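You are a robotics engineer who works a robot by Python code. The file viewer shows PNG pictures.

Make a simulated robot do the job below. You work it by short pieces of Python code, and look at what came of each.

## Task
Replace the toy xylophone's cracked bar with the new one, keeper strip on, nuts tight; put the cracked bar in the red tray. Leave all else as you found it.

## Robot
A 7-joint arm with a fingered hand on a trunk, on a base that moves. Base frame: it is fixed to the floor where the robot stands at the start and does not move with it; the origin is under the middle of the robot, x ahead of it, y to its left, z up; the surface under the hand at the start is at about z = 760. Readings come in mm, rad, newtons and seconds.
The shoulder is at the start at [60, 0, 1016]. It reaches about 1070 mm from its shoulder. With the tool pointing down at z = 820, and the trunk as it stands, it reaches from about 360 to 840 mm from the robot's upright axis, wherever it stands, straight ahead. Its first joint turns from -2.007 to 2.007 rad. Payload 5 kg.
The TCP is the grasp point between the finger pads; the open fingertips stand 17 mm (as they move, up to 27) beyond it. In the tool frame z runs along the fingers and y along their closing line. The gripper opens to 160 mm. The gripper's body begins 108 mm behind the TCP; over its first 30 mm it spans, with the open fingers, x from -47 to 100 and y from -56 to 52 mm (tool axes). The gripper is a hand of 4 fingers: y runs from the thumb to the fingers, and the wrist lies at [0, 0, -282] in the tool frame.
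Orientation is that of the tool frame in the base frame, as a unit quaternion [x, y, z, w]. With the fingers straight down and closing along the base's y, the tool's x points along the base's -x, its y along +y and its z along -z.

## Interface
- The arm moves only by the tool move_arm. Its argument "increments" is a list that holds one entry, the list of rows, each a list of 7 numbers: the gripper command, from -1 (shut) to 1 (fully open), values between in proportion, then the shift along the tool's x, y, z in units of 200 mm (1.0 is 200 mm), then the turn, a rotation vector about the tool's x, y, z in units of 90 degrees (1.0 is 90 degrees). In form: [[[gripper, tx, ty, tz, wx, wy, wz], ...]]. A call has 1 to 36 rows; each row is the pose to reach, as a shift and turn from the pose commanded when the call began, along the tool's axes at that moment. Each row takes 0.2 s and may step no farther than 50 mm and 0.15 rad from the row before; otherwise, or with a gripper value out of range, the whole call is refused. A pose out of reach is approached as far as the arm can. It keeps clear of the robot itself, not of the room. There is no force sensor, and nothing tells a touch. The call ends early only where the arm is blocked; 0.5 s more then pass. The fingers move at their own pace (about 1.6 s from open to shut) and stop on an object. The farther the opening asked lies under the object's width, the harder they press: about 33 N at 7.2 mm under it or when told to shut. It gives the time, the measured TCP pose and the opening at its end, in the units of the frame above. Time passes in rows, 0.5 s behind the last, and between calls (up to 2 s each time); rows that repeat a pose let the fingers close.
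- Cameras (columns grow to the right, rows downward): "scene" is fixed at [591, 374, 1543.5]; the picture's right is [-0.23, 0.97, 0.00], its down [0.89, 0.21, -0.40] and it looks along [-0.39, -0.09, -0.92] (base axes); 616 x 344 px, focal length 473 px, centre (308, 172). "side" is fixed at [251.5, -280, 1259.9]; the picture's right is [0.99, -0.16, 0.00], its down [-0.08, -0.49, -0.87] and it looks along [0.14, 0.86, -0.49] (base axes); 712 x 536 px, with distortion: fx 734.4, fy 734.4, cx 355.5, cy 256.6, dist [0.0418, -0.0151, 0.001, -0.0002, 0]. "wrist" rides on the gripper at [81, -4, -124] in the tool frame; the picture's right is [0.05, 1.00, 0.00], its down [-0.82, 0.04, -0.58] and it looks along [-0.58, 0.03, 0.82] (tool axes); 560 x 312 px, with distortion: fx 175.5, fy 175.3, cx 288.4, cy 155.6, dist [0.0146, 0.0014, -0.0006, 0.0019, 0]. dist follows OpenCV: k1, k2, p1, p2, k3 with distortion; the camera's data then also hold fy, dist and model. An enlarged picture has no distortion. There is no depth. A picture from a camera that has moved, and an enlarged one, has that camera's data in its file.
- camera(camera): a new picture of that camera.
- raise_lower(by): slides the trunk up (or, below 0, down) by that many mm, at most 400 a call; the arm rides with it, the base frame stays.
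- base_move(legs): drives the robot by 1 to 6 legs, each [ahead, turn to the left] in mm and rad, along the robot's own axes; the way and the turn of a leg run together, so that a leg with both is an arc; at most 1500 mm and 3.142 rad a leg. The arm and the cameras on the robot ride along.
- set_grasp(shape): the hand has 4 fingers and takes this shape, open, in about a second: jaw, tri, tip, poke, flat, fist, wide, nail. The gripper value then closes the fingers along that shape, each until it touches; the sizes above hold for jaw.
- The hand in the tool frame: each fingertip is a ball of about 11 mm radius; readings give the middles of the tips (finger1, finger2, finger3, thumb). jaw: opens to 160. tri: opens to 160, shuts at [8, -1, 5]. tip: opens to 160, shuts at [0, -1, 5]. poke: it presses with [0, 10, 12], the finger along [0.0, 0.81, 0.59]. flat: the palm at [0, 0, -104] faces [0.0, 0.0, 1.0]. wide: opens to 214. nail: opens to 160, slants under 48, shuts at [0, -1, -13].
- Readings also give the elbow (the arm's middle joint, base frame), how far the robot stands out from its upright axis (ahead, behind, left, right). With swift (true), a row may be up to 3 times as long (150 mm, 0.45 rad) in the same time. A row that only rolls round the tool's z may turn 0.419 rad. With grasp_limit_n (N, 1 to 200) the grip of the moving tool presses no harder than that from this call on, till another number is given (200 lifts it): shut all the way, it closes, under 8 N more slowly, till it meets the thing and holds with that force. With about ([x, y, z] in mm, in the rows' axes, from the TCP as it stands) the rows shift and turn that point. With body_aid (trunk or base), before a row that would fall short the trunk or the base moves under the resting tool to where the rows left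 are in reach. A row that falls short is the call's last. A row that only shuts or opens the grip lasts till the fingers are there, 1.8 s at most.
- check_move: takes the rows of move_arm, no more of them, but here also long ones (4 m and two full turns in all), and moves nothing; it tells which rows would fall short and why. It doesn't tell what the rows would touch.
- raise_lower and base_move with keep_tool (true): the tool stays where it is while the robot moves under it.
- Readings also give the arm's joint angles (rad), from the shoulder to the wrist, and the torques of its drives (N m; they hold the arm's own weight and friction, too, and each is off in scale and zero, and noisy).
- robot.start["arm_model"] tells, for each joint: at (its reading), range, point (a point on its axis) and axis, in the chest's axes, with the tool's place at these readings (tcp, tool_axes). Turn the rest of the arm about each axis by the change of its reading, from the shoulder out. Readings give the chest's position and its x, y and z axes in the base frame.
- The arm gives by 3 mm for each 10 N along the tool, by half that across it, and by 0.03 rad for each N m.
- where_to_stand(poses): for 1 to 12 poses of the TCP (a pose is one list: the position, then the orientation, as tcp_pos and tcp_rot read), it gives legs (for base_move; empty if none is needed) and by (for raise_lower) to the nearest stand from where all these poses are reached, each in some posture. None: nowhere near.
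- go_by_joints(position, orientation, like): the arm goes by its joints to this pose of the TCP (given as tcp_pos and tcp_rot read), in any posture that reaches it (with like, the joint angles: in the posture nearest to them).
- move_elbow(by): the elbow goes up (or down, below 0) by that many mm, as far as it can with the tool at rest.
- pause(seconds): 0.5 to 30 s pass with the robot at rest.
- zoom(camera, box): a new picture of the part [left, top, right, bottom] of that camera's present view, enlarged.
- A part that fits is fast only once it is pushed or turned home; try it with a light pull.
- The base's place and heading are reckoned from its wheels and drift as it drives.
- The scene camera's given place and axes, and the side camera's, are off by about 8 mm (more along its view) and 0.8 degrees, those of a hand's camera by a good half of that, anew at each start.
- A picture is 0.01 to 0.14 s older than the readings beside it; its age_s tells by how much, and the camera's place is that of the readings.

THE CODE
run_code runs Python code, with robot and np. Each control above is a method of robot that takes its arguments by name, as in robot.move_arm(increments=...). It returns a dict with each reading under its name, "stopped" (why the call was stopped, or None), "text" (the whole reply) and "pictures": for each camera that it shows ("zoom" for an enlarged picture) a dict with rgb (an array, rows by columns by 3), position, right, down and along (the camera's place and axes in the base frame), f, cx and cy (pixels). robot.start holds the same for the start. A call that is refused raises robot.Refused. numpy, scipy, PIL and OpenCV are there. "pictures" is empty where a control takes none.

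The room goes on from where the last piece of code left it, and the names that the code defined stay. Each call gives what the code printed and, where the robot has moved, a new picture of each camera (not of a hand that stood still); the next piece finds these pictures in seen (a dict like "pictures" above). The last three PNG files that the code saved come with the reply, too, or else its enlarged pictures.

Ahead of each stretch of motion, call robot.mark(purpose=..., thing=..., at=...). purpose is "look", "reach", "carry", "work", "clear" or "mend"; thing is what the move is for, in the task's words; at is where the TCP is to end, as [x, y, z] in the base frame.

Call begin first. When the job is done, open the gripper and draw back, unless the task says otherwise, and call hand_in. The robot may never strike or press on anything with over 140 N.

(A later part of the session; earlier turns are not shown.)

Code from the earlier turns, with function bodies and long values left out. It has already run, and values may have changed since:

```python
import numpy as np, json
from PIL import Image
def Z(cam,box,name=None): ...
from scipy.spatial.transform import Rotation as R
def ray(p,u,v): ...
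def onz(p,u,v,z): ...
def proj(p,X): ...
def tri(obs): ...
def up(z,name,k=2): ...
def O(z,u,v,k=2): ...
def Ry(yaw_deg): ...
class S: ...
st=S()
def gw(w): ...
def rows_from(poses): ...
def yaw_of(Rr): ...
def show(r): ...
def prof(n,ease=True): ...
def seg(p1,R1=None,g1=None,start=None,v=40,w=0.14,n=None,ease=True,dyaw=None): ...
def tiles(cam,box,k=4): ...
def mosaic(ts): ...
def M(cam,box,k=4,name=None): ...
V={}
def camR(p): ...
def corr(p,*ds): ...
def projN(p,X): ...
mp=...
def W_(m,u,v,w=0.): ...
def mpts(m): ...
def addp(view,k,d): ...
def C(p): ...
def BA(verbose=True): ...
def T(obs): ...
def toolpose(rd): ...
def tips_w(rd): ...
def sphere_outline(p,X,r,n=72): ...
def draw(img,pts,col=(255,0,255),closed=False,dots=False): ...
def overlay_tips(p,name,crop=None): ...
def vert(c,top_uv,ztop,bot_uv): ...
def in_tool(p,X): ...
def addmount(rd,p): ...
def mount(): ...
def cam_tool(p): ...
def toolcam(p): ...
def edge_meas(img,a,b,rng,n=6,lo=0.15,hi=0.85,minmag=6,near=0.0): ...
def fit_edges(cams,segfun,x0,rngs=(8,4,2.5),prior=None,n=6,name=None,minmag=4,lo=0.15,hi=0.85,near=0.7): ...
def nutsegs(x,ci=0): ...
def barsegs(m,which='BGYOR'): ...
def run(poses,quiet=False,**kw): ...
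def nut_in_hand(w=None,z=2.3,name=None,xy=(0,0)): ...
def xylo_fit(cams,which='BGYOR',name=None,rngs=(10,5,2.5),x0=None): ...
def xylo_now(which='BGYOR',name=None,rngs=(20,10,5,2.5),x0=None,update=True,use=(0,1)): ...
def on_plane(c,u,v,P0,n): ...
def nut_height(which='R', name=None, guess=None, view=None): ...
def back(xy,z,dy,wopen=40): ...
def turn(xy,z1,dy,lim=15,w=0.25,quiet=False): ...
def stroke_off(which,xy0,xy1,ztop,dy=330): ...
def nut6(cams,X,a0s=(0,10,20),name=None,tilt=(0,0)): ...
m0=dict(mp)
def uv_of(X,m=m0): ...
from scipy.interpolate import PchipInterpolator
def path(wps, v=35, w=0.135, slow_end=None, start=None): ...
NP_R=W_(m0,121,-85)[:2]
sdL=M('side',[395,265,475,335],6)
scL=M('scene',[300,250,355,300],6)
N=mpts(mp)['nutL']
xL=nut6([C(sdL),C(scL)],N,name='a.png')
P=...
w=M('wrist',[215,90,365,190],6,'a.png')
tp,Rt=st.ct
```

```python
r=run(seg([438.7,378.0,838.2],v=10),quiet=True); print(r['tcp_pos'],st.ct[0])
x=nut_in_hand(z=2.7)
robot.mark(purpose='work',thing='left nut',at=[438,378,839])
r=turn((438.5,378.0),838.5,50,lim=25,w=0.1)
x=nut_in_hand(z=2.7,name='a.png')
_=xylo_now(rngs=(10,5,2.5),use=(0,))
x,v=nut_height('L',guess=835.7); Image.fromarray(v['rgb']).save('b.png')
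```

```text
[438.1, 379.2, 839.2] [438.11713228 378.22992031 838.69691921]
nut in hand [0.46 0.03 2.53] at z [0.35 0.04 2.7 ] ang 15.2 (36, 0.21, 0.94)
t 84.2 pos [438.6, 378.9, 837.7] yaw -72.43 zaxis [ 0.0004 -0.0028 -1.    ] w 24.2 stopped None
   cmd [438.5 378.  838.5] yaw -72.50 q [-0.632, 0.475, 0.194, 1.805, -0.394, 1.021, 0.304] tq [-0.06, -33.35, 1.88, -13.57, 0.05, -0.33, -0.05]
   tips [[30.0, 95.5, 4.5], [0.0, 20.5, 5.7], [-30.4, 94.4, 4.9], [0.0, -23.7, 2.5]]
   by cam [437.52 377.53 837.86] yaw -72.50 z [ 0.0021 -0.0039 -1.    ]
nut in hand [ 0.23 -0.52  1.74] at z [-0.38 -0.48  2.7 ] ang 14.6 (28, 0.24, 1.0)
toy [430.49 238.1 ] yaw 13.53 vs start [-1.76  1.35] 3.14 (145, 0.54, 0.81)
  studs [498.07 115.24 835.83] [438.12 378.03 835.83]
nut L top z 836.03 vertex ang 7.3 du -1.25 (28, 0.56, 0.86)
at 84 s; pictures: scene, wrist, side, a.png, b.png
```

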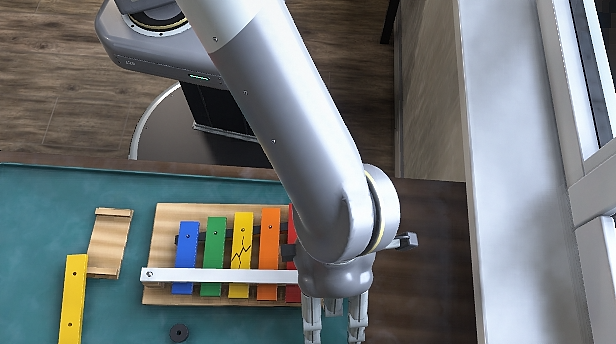

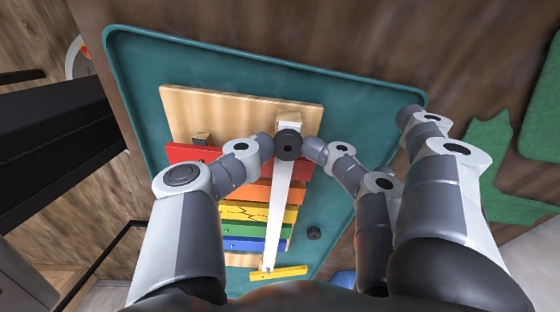

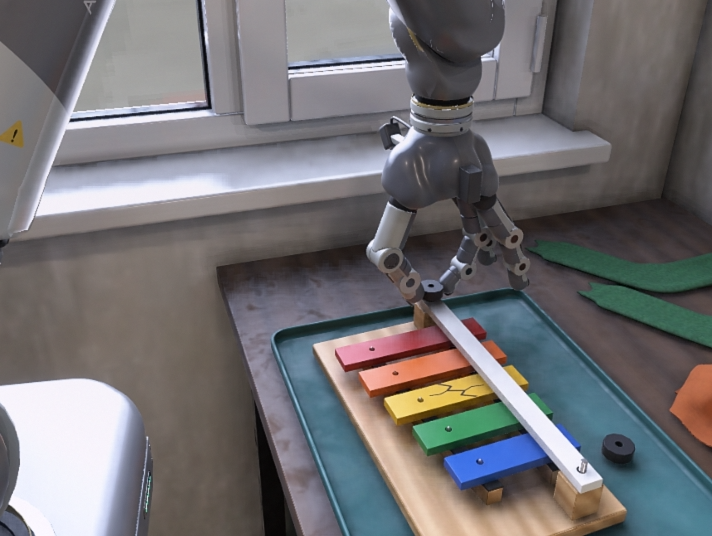

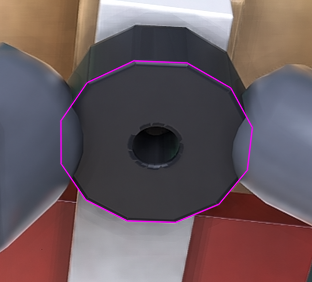

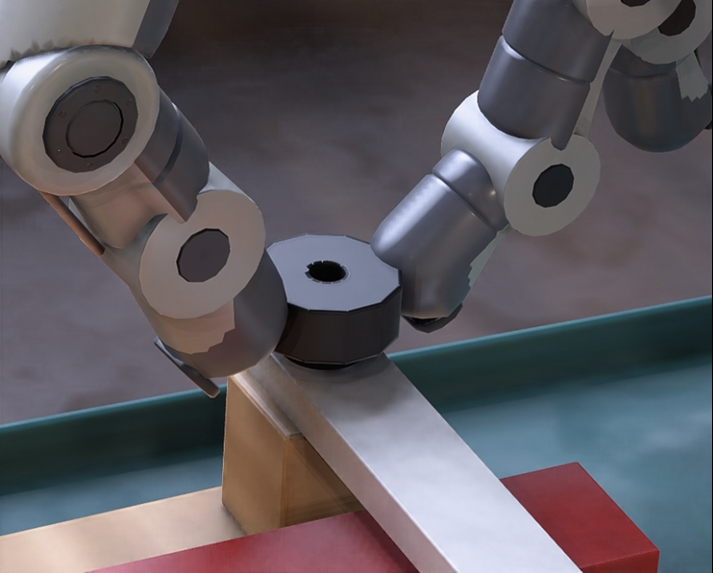

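```python
c=C(v); tp=(st.ct[0]+np.array(st.last['tcp_pos']))/2; Rt=st.ct[1]; ey=Rt.apply([0,1,0]); ex=Rt.apply([1,0,0])
print([ (xo,on_plane(c,216,398,tp+ex*xo,ex).round(1).tolist()) for xo in (0,-3,-6)])
P=path([([438.3,378.0,840.6],35,None),([438.2,378.0,840.8],175,None)],w=0.14)
r=run(P,grasp_limit_n=15)
x=nut_in_hand(z=4,name='a.png')
_=xylo_now(rngs=(10,5,2.5),use=(0,))
x,v=nut_height('L',guess=836.2); Image.fromarray(v['rgb']).save('b.png')
```

```text
[(0, [416.4, 371.3, 814.7]), (-3, [415.6, 367.9, 817.0]), (-6, [414.7, 364.5, 819.3])]
t 89.6 pos [437.6, 378.8, 839.9] yaw 102.50 zaxis [ 0.0028  0.0003 -1.    ] w 22.8 stopped None
   cmd [438.2 378.  840.8] yaw 102.50 q [-0.176, 0.595, 0.791, 1.808, -0.813, 1.117, -2.478] tq [-0.32, -33.35, 6.81, -13.83, -0.05, -0.37, -0.03]
   tips [[30.0, 95.5, 4.5], [-0.5, 21.4, 6.2], [-30.4, 94.4, 4.9], [-0.2, -24.1, 3.7]]
   by cam [437.38 377.73 840.51] yaw 102.65 z [-0.0001  0.0001 -1.    ]
nut in hand [-3.53 -0.15  8.78] at z [-0.5  -0.37  4.  ] ang 15.7 (30, 0.04, 1.0)
toy [429.78 238.29] yaw 13.79 vs start [-2.47  1.54] 3.41 (145, 0.59, 0.81)
  studs [497.93 115.75 835.83] [436.77 378.26 835.83]
nut L top z 836.01 vertex ang 1.7 du 0.08 (34, 0.31, 0.91)
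at 90 s; pictures: scene, wrist, side, a.png, b.png
```

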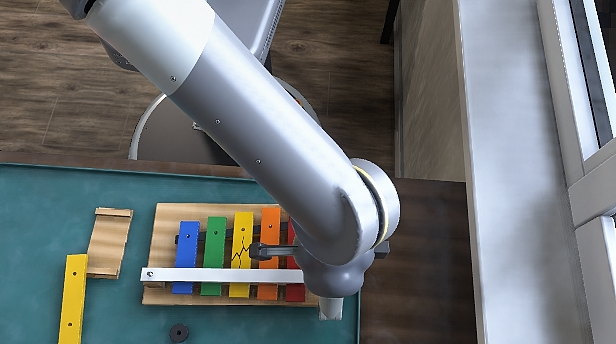

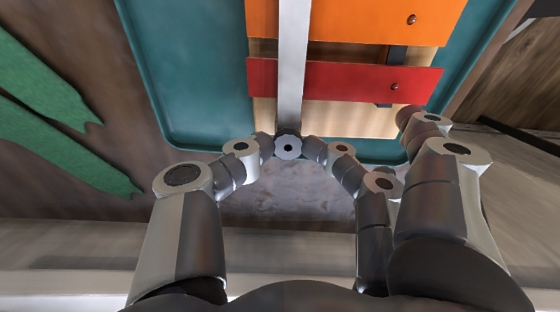

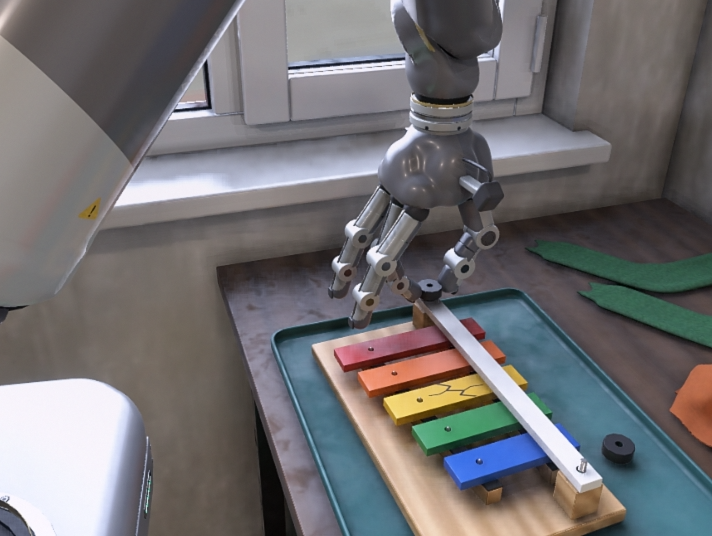

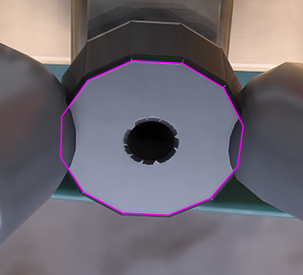

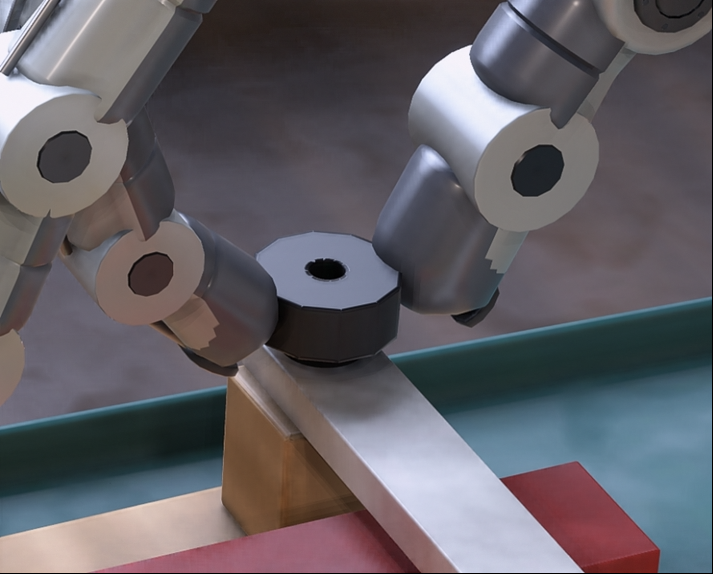

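```python
def stroke_off(which,xy0,xy1,ztop,dy=330,pull=0.0):
    z0=max(ztop+2.2,840.7)
    back(xy0,z0,-dy); x0=nut_in_hand(z=z0-0.8-ztop)
    r=turn(xy1,z0+dy/360+pull,dy,quiet=True); print('   end',r['tcp_pos'],st.ct[0].round(1),r['gripper_width'],r['joint torques'][-1],r['joint angles'][-1]); x1=nut_in_hand(z=z0-0.5+pull-ztop)
    _=xylo_now(rngs=(10,5,2.5),use=(0,)); x,v=nut_height(which,guess=ztop+1.2); Image.fromarray(v['rgb']).save('b.png')
    return x[0],r['gripper_width']
ztop=836.1; degL=225
for i in range(2):
    z1,wd=stroke_off('L',(437.9,378.3),(437.9,378.3),ztop); degL+=330
    rise=z1-ztop; ztop=z1; print('RISE',round(rise,2),degL)
    if abs(rise-0.92)>0.5 or wd<22: break
```

```text
nut in hand [-1.07 -0.16  4.59] at z [-0.57 -0.2   3.8 ] ang 16.1 (36, 0.48, 1.0)
   end [436.1, 378.9, 840.6] [436.4 377.7 840.9] 24.1 -0.07 -2.485
nut in hand [-3.54 -0.41  8.66] at z [-0.66 -0.61  4.1 ] ang 16.7 (29, 0.01, 1.0)
toy [429.8  238.33] yaw 13.79 vs start [-2.45  1.57] 3.41 (145, 0.54, 0.81)
  studs [497.94 115.78 835.83] [436.79 378.29 835.83]
nut L top z 837.21 vertex ang 11.2 du -0.23 (35, 0.5, 0.83)
RISE 1.11 555
nut in hand [-3.36  0.37  8.23] at z [0.15 0.09 2.69] ang 16.9 (36, 0.06, 1.0)
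   end [436.3, 377.7, 840.9] [437.8 377.5 840.8] 23.6 -0.04 -2.489
nut in hand [-3.47 -0.39  8.29] at z [-0.1  -0.63  2.99] ang 17.1 (29, 0.0, 1.0)
toy [429.93 238.31] yaw 13.74 vs start [-2.32  1.56] 3.35 (146, 0.52, 0.82)
  studs [497.96 115.7  835.83] [437.05 378.27 835.83]
nut L top z 837.81 vertex ang 27.9 du 0.05 (33, 0.33, 0.88)
RISE 0.6 885
at 113 s; pictures: scene, wrist, side, b.png
```

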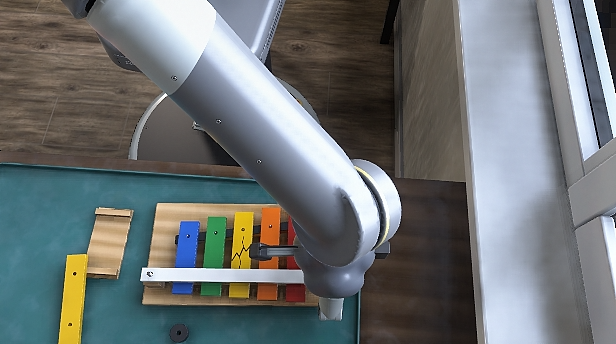

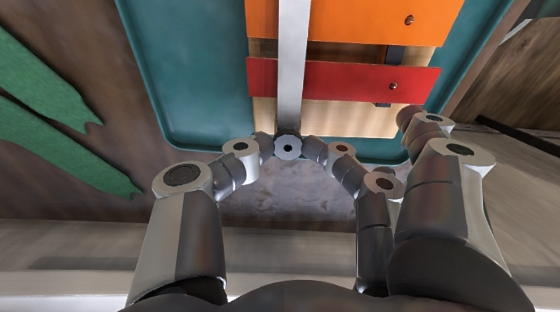

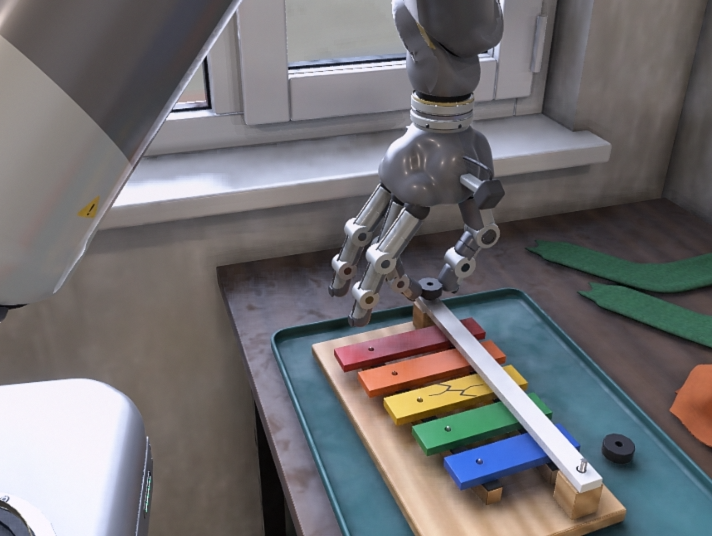

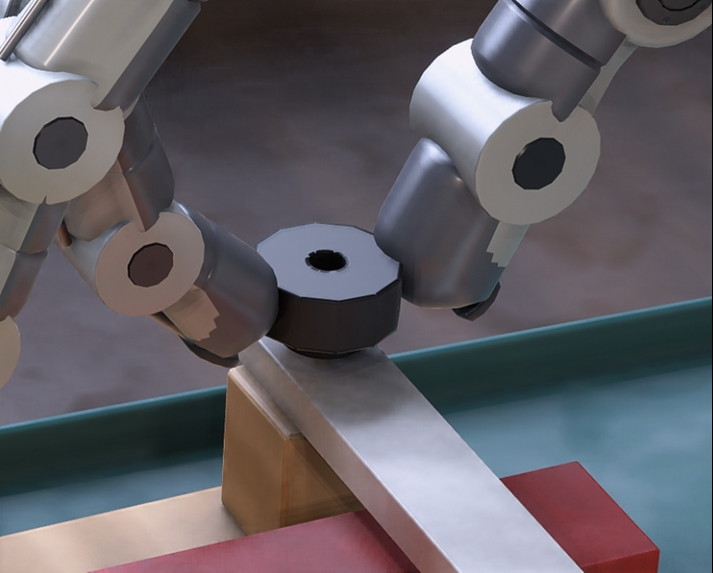

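```python
ztop=838.0
z1,wd=stroke_off('L',(437.9,378.3),(437.9,378.3),ztop); degL+=330; print('Z',z1,degL)
ztop=838.9
if abs(z1-ztop)<0.7:
    z1,wd=stroke_off('L',(437.9,378.3),(437.9,378.3),ztop,pull=2.0); degL+=330; print('Z',z1,degL)
```

```text
nut in hand [-3.   -0.09  7.84] at z [ 0.76 -0.38  1.9 ] ang 16.8 (36, 0.05, 1.0)
   end [436.5, 378.8, 841.3] [437.  377.8 841.3] 23.7 -0.02 -2.484
nut in hand [-3.08 -0.88  7.33] at z [ 0.19 -1.09  2.2 ] ang 17.3 (29, 0.04, 1.0)
toy [429.79 238.34] yaw 13.79 vs start [-2.46  1.59] 3.41 (146, 0.54, 0.82)
  studs [497.93 115.79 835.83] [436.78 378.3  835.83]
nut L top z 838.96 vertex ang 8.9 du -0.20 (35, 0.62, 0.86)
Z 838.9639894809064 1215
nut in hand [-3.4  -0.    7.46] at z [ 0.46 -0.29  1.4 ] ang 16.8 (36, 0.02, 1.0)
   end [437.5, 379.0, 844.0] [437.2 378.7 842. ] 23.7 -0.01 -2.485
nut in hand [-2.6  -0.77  5.66] at z [-1.35 -0.85  3.7 ] ang 16.1 (29, 0.23, 0.9)
toy [430.02 238.38] yaw 13.70 vs start [-2.23  1.63] 3.32 (146, 0.54, 0.84)
  studs [497.98 115.73 835.83] [437.22 378.33 835.83]
nut L top z 841.23 vertex ang 9.4 du -0.89 (28, 0.49, 0.89)
Z 841.2279490656878 1545
at 135 s; pictures: scene, wrist, side, b.png
```

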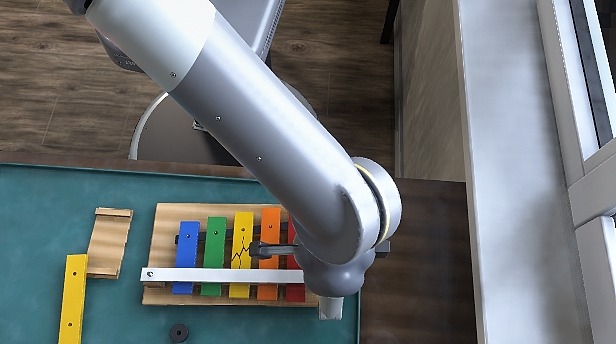

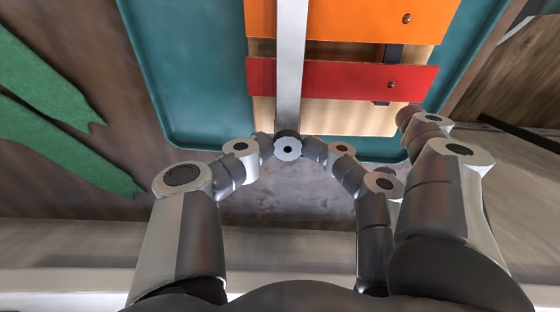

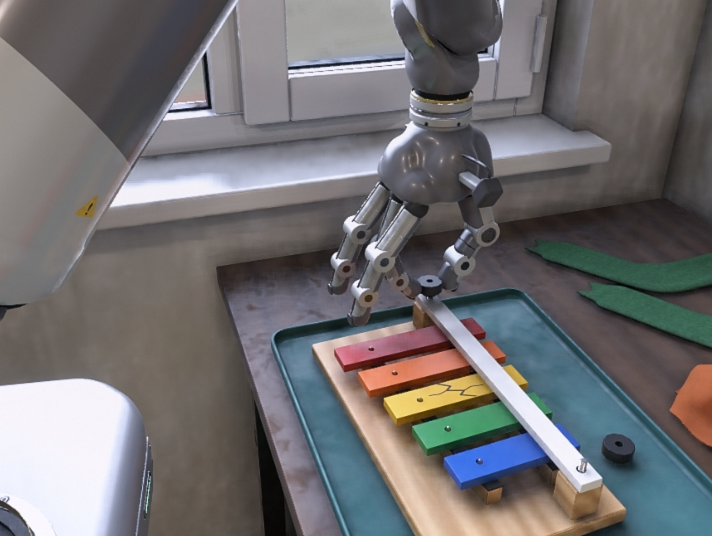

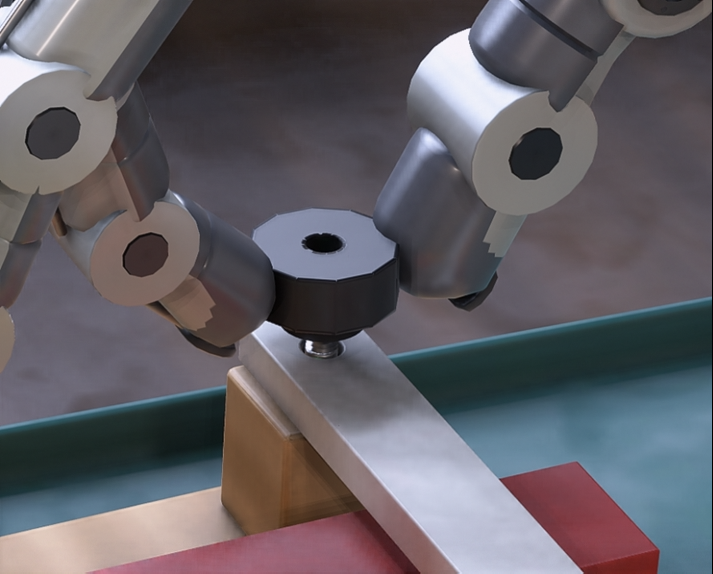

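```python
NP_L=W_(m0,121,50)[:2]; print(NP_L)
robot.mark(purpose='carry',thing='left nut',at=[*NP_L.round(),783])
r=run(seg([437.9,378.3,853],v=4,ease=False),quiet=True)
x,v=nut_height('L',guess=850); Image.fromarray(v['rgb']).save('b.png')
if x[0]>847:
    P=path([([440,377,866],-5,None),([510,330,862],-72,None),([*NP_L,830],-91.7,None),([*NP_L,782.8],-91.7,None)],v=25,slow_end=0.01)
    print(len(P)); r=run(P)
    w=M('wrist',[215,100,365,200],6,'a.png')
    sdv=M('side',[500,300,640,420],5,'c.png')
```

```text
[542.25863909 307.74127198]
nut L top z 850.04 vertex ang 28.5 du -0.54 (34, 0.3, 0.97)
16
t 139.8 pos [543.1, 309.5, 781.4] yaw 11.02 zaxis [ 0.0042 -0.0016 -1.    ] w 24.2 stopped None
   cmd [542.3 307.7 782.8] yaw 10.80 q [-0.262, 0.668, 0.414, 1.7, -0.613, 0.988, -1.194] tq [0.02, -37.25, 3.89, -11.69, 0.12, -0.03, -0.03]
   tips [[30.2, 94.3, 3.8], [-0.3, 20.8, 5.8], [-29.8, 95.4, 3.6], [0.9, -22.4, 2.2]]
   by cam [542.71 308.29 782.1 ] yaw 10.82 z [ 0.0054 -0.0066 -1.    ]
at 140 s; pictures: scene, wrist, side, b.png, a.png, c.png
```

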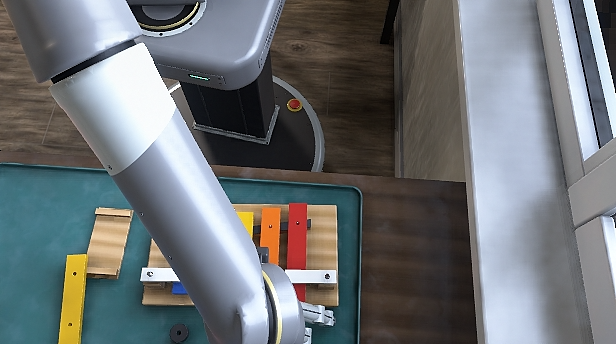

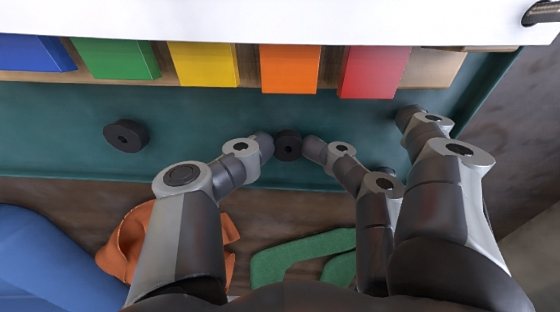

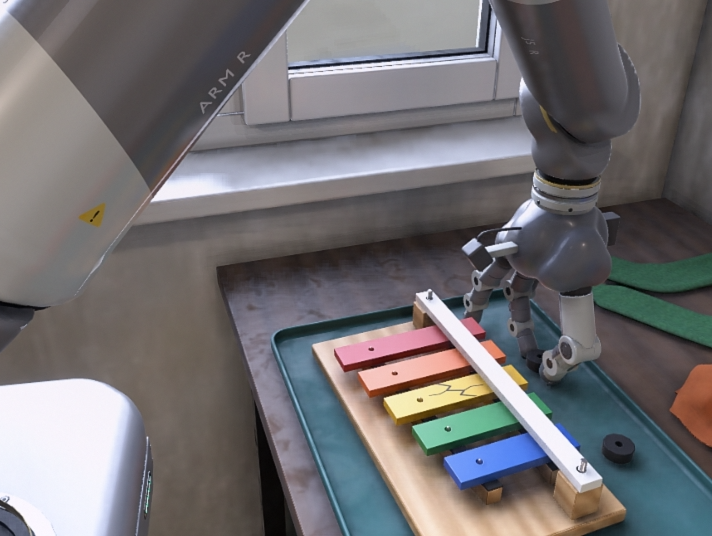

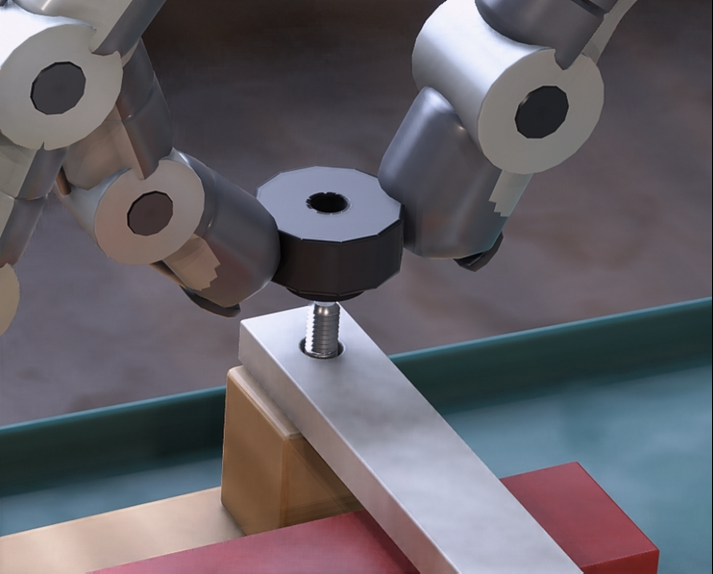

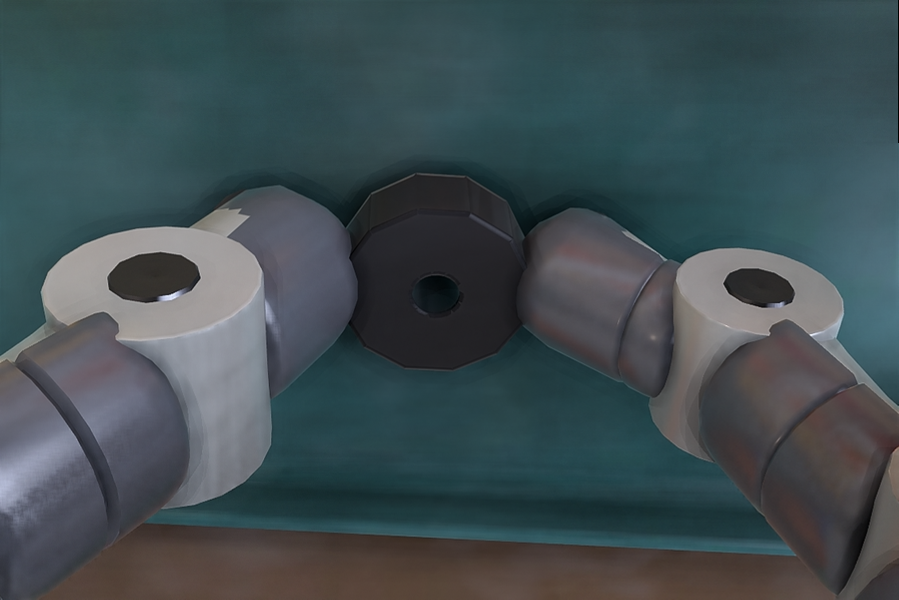

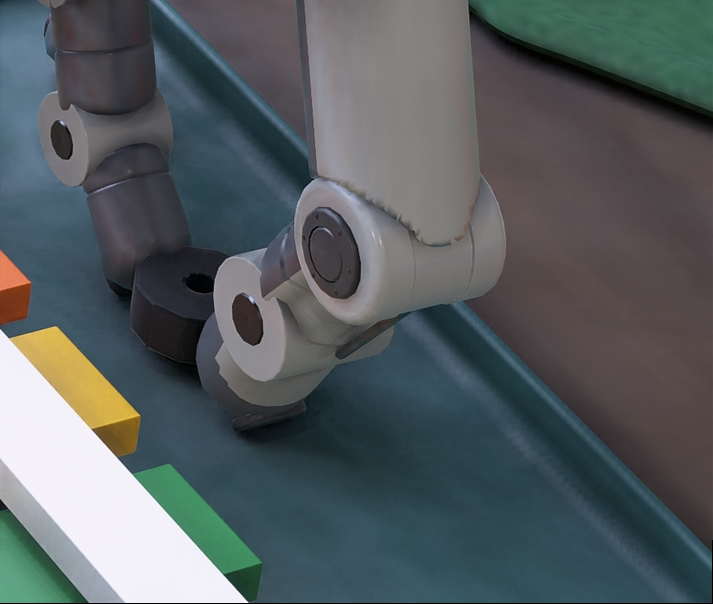

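```python
V['sdSL']=M('side',[395,270,470,335],6); V['sdSR']=M('side',[545,445,620,505],6)
V['scSL']=M('scene',[300,255,350,295],6); V['scSR']=M('scene',[130,255,180,295],6)
Image.fromarray(np.hstack([V['sdSL']['rgb'][:420,:520],V['sdSR']['rgb'][:420,:520]])).save('a.png')
Image.fromarray(np.hstack([V['scSL']['rgb'][:260,:320],V['scSR']['rgb'][:260,:320]])).resize((1280,520),Image.LANCZOS).save('b.png')
SW,SL=19.9,296.7
def stripsegs(x,ci=0):
    # x: centre of top face, yaw (of its width axis), tilts about width axis / long axis
    Rm=R.from_euler('z',x[3])
    if len(x)>4: Rm=Rm*R.from_rotvec([x[4],x[5],0])
    cs=Rm.apply([[-SW/2,-SL/2,0],[-SW/2,SL/2,0],[SW/2,SL/2,0],[SW/2,-SL/2,0]])+x[:3]
    sg=[[cs[1],cs[2]],[cs[3],cs[0]]]
    for a,b in ((0,1),(3,2)):
        for k in range(10): sg.append([cs[a]+(cs[b]-cs[a])*k/10,cs[a]+(cs[b]-cs[a])*(k+1)/10])
    return sg
V['sdS']=M('side',[400,275,620,505],4); V['scS']=M('scene',[130,255,350,295],5)
xs,q=fit_edges([C('sdS'),C('scS')],stripsegs,[*W_(mp,mp['su'],mp['sv'],mp['sz']),mp['yaw']+mp['syaw']],rngs=(10,5,2.5),n=4,name='c.png')
print(xs[:3],np.degrees(xs[3]),q, uv_of(xs,mp))
```

```text
[466.97316757 247.21536238 819.43007596] 13.035241546745826 (130, 0.07, 0.97) [38.  -0.2]
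at 140 s; pictures: a.png, b.png, c.png
```

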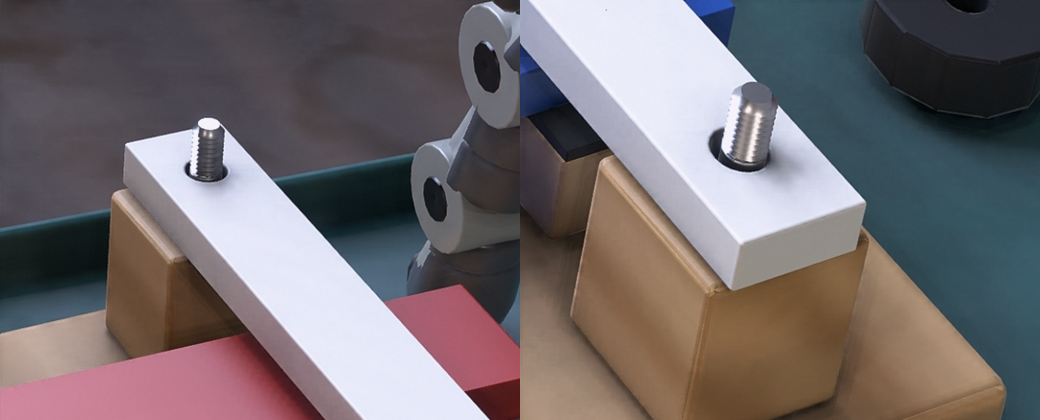

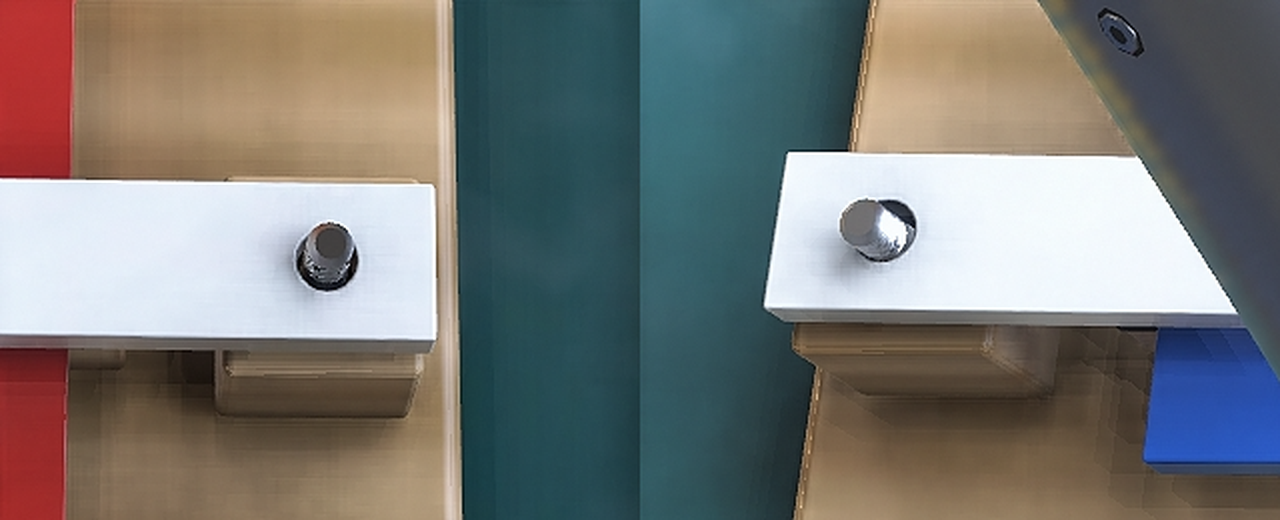

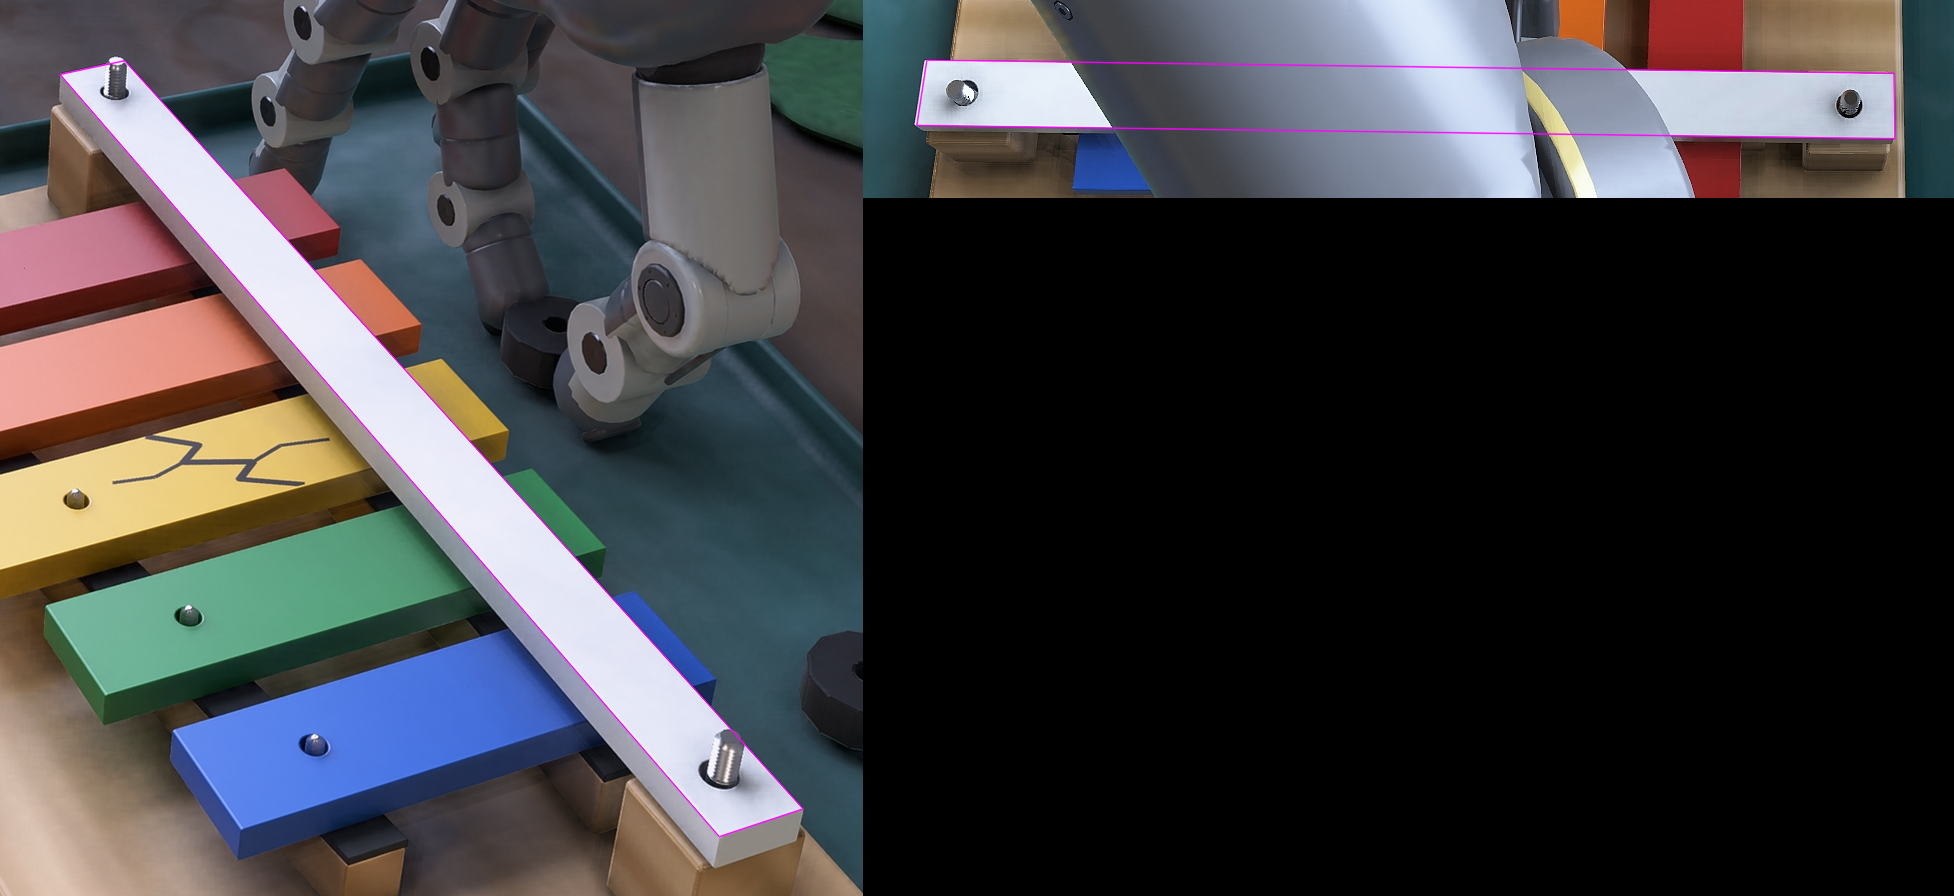

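```python
studL,e1=tri([(C('sdSL'),209,122),(C('scSL'),331/2,241/2)]); studR,e2=tri([(C('sdSR'),235,90),(C('scSR'),221/2,221/2)])
hL=onz(C('scSL'),327/2,261/2,xs[2]); hR=onz(C('scSR'),244/2,231/2,xs[2])
print('studs',studL,e1,studR,e2,np.linalg.norm(studL-studR),'holes',hL,hR,np.linalg.norm(hL-hR))
robot.mark(purpose='clear',thing='left nut',at=[520,290,868])
r=run([(gw(38),st.p,st.R)],quiet=True)
r=run(path([([542.3,307.7,835],0,None),([520,290,870],-20,None)]),quiet=True)
robot.mark(purpose='reach',thing='keeper strip',at=[467,247,826])
r=robot.set_grasp(shape='jaw'); st.g=1.0; print(r['gripper_width'])
YS=np.degrees(xs[3])-90
dy=YS-yaw_of(st.R)
r=run(path([([475,253,868],dy*0.85,gw(70)),([467,247.2,848],dy,gw(42))]))
w=M('wrist',[200,20,380,290],4,'a.png')
sdv=M('side',[420,290,620,470],4,'b.png')
```

```text
studs [436.5 378.2 830.1] [0.0, 0.0] [498.1 116.1 830.1] [0.2, 0.2] 269.2414715455255 holes [436.74058981 378.34085594 819.43007596] [497.48590328 115.36568502 819.43007596] 269.8998585264327
159.1
t 146.4 pos [465.2, 247.4, 847.6] yaw -77.25 zaxis [-0.0028 -0.0003 -1.    ] w 52.2 stopped None
   cmd [467.  247.2 848. ] yaw -76.96 q [-0.382, 0.33, 0.188, 2.002, -0.337, 0.955, 0.141] tq [0.0, -29.66, 0.86, -12.9, 0.07, -0.09, -0.05]
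   tips [[29.7, 32.6, 6.0], [0.4, 33.8, 5.5], [-30.0, 32.6, 6.6], [-0.3, -43.3, 4.5]]
   by cam [465.81 246.15 846.45] yaw -77.04 z [-0.0023  0.     -1.    ]
at 147 s; pictures: scene, wrist, side, a.png, b.png
```

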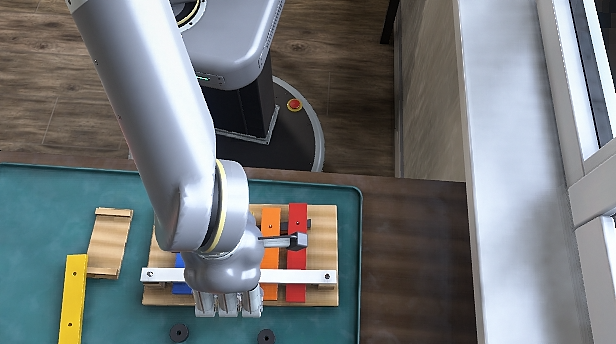

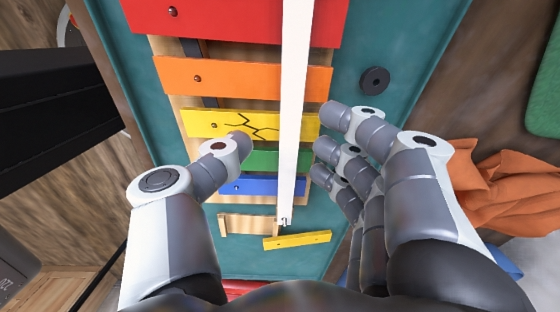

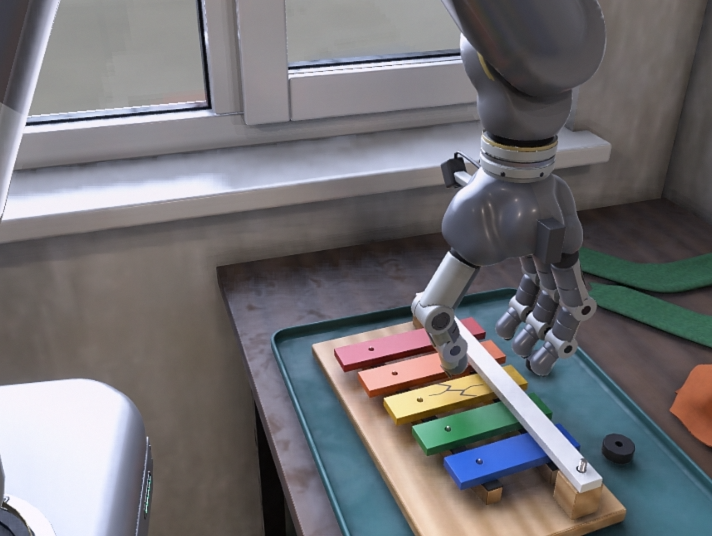

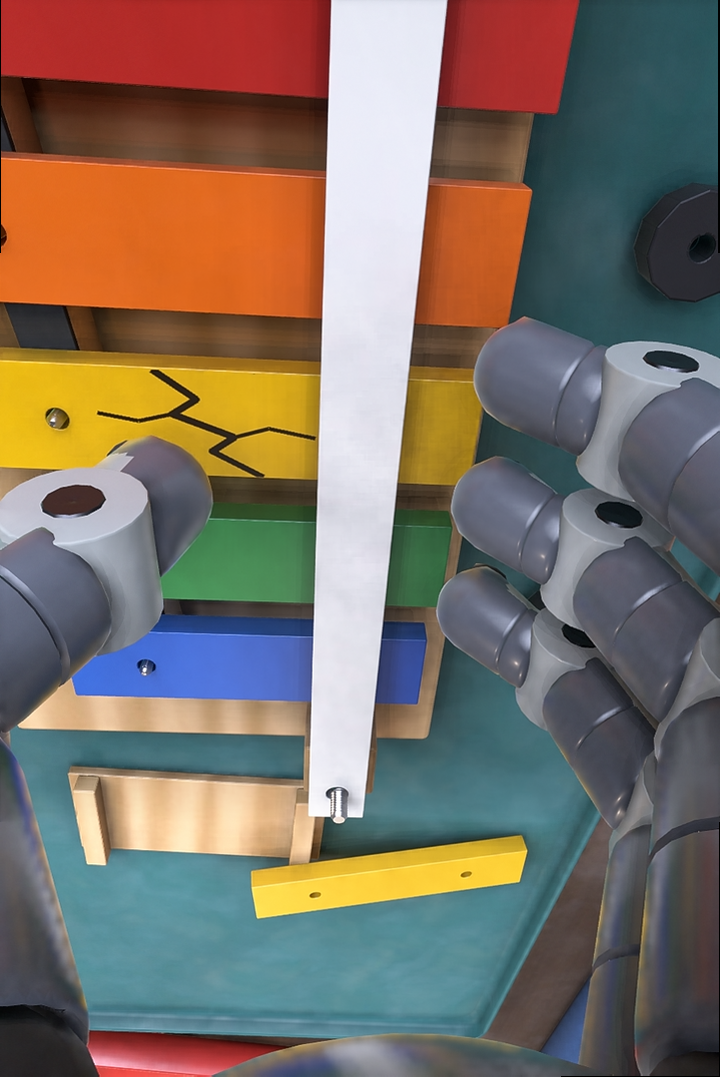

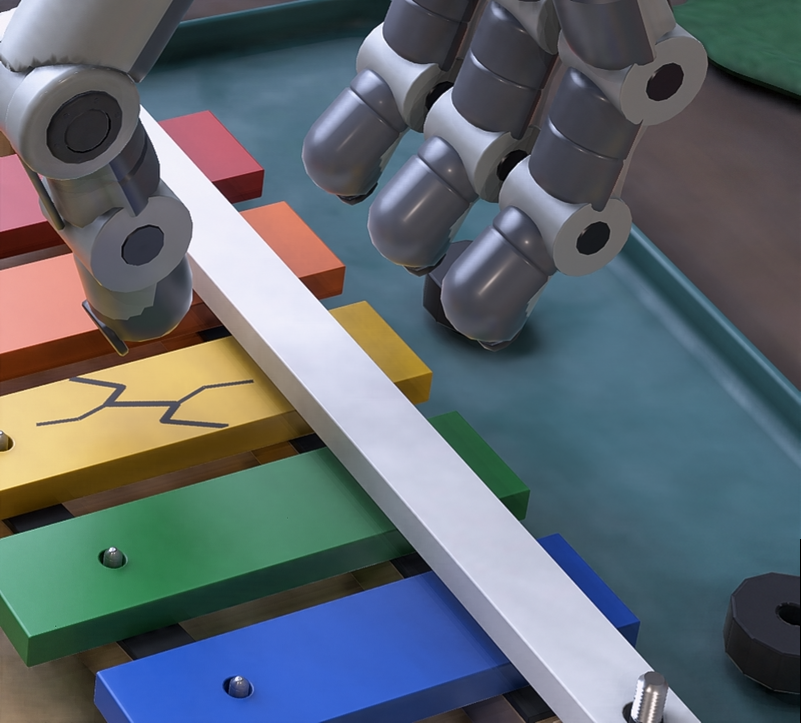

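```python
def true_tool(w,segs,name=None,rngs=(10,5,2.5),n=6):
    # fit the rigid shift of the known scene in the wrist picture -> the tool's pose in the scene's (fixed cameras') frame
    c=C(w); tp,Rt=cam_tool(w); segs=np.array(segs)
    def sf(x,ci): return (R.from_rotvec(x[3:]).apply(segs.reshape(-1,3)-tp)+tp+x[:3]).reshape(-1,2,3)
    x,q=fit_edges([c],sf,np.zeros(6),rngs=rngs,n=n,prior=[2,2,2,.006,.006,.006],name=name)
    Ri=R.from_rotvec(x[3:]).inv(); p=tp-Ri.apply(x[:3]); Rn=Ri*Rt
    print('true tool',p.round(2),'yaw %.2f'%yaw_of(Rn),'z',Rn.apply([0,0,1]).round(4),'minus cmd',(p-st.p).round(2),'%.2f'%(yaw_of(Rn)-yaw_of(st.R)),q)
    return p,Rn
w=M('wrist',[150,0,380,240],4)
tp,Rt=true_tool(w,barsegs(mp)+stripsegs(xs),name='a.png')
c=C(sdv); ex=Rt.apply([1,0,0])
print('thumb nail',[(xo,Rt.inv().apply(on_plane(c,124,354,tp+ex*xo,ex)-tp).round(1).tolist()) for xo in (-3,-6)])
print('finger nail',[(xo,Rt.inv().apply(on_plane(c,492,351,tp+ex*xo,ex)-tp).round(1).tolist()) for xo in (-33,-35)])
```

```text
true tool [466.01 246.92 846.05] yaw -77.09 z [-0.0092 -0.0084 -0.9999] minus cmd [-0.99 -0.28 -1.95] -0.13 (186, 0.24, 0.93)
thumb nail [(-3, [-3.0, -46.1, 20.6]), (-6, [-6.0, -47.9, 17.9])]
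finger nail [(-33, [-33.0, 33.2, 19.3]), (-35, [-35.0, 31.5, 17.3])]
at 147 s; pictures: a.png
```

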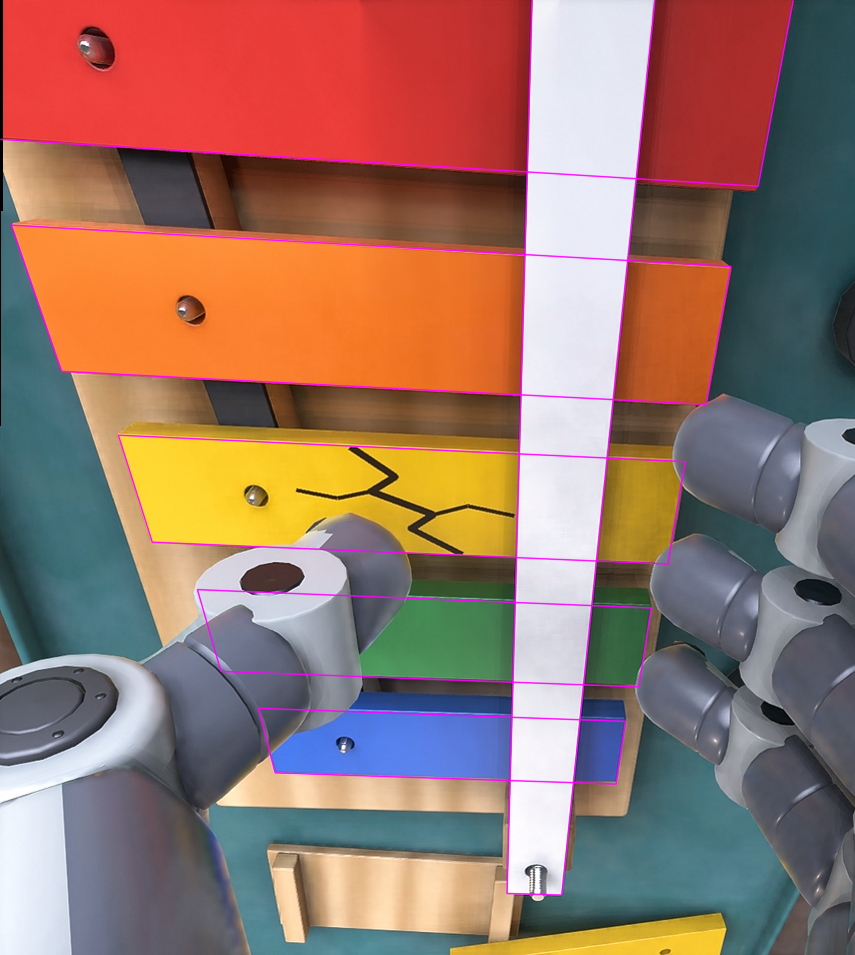

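```python
P=seg([467.9,247.4,826.8],g1=gw(36),v=10)
r=run(P,quiet=True)
w=M('wrist',[150,0,380,240],4); tp,Rt=true_tool(w,barsegs(mp)+stripsegs(xs)); print(r['tcp_pos'],st.ct[0])
if 824.3<tp[2]<826.3:
    r=run([(gw(10),st.p,st.R)],grasp_limit_n=12)
    w=M('wrist',[150,0,380,240],4); tp,Rt=true_tool(w,barsegs(mp)+stripsegs(xs),name='a.png')
sdv=M('side',[430,330,590,450],5,'b.png')
```

```text
true tool [467.38 247.35 824.83] yaw -76.99 z [-0.0063 -0.0092 -0.9999] minus cmd [-0.52 -0.05 -1.97] -0.02 (168, 0.23, 0.96)
[465.1, 246.5, 825.9] [468.03731865 246.88023962 825.05276894]
t 148.7 pos [465.5, 246.5, 825.9] yaw -77.09 zaxis [ 0.  0. -1.] w 18.5 stopped None
   cmd [467.9 247.4 826.8] yaw -76.96 q [-0.386, 0.368, 0.185, 2.011, -0.332, 0.897, 0.164] tq [-0.85, -29.39, 1.05, -11.95, 0.1, 0.5, -0.04]
   tips [[30.4, 18.0, 6.9], [-0.3, 17.4, 5.5], [-29.4, 17.7, 6.6], [0.3, -19.1, 3.9]]
   by cam [468.29 246.81 825.05] yaw -76.95 z [ 0.0025 -0.0011 -1.    ]
true tool [468.18 246.94 823.84] yaw -77.15 z [-0.0169 -0.0158 -0.9997] minus cmd [ 0.28 -0.46 -2.96] -0.18 (163, 0.28, 0.83)
at 149 s; pictures: scene, wrist, side, a.png, b.png
```

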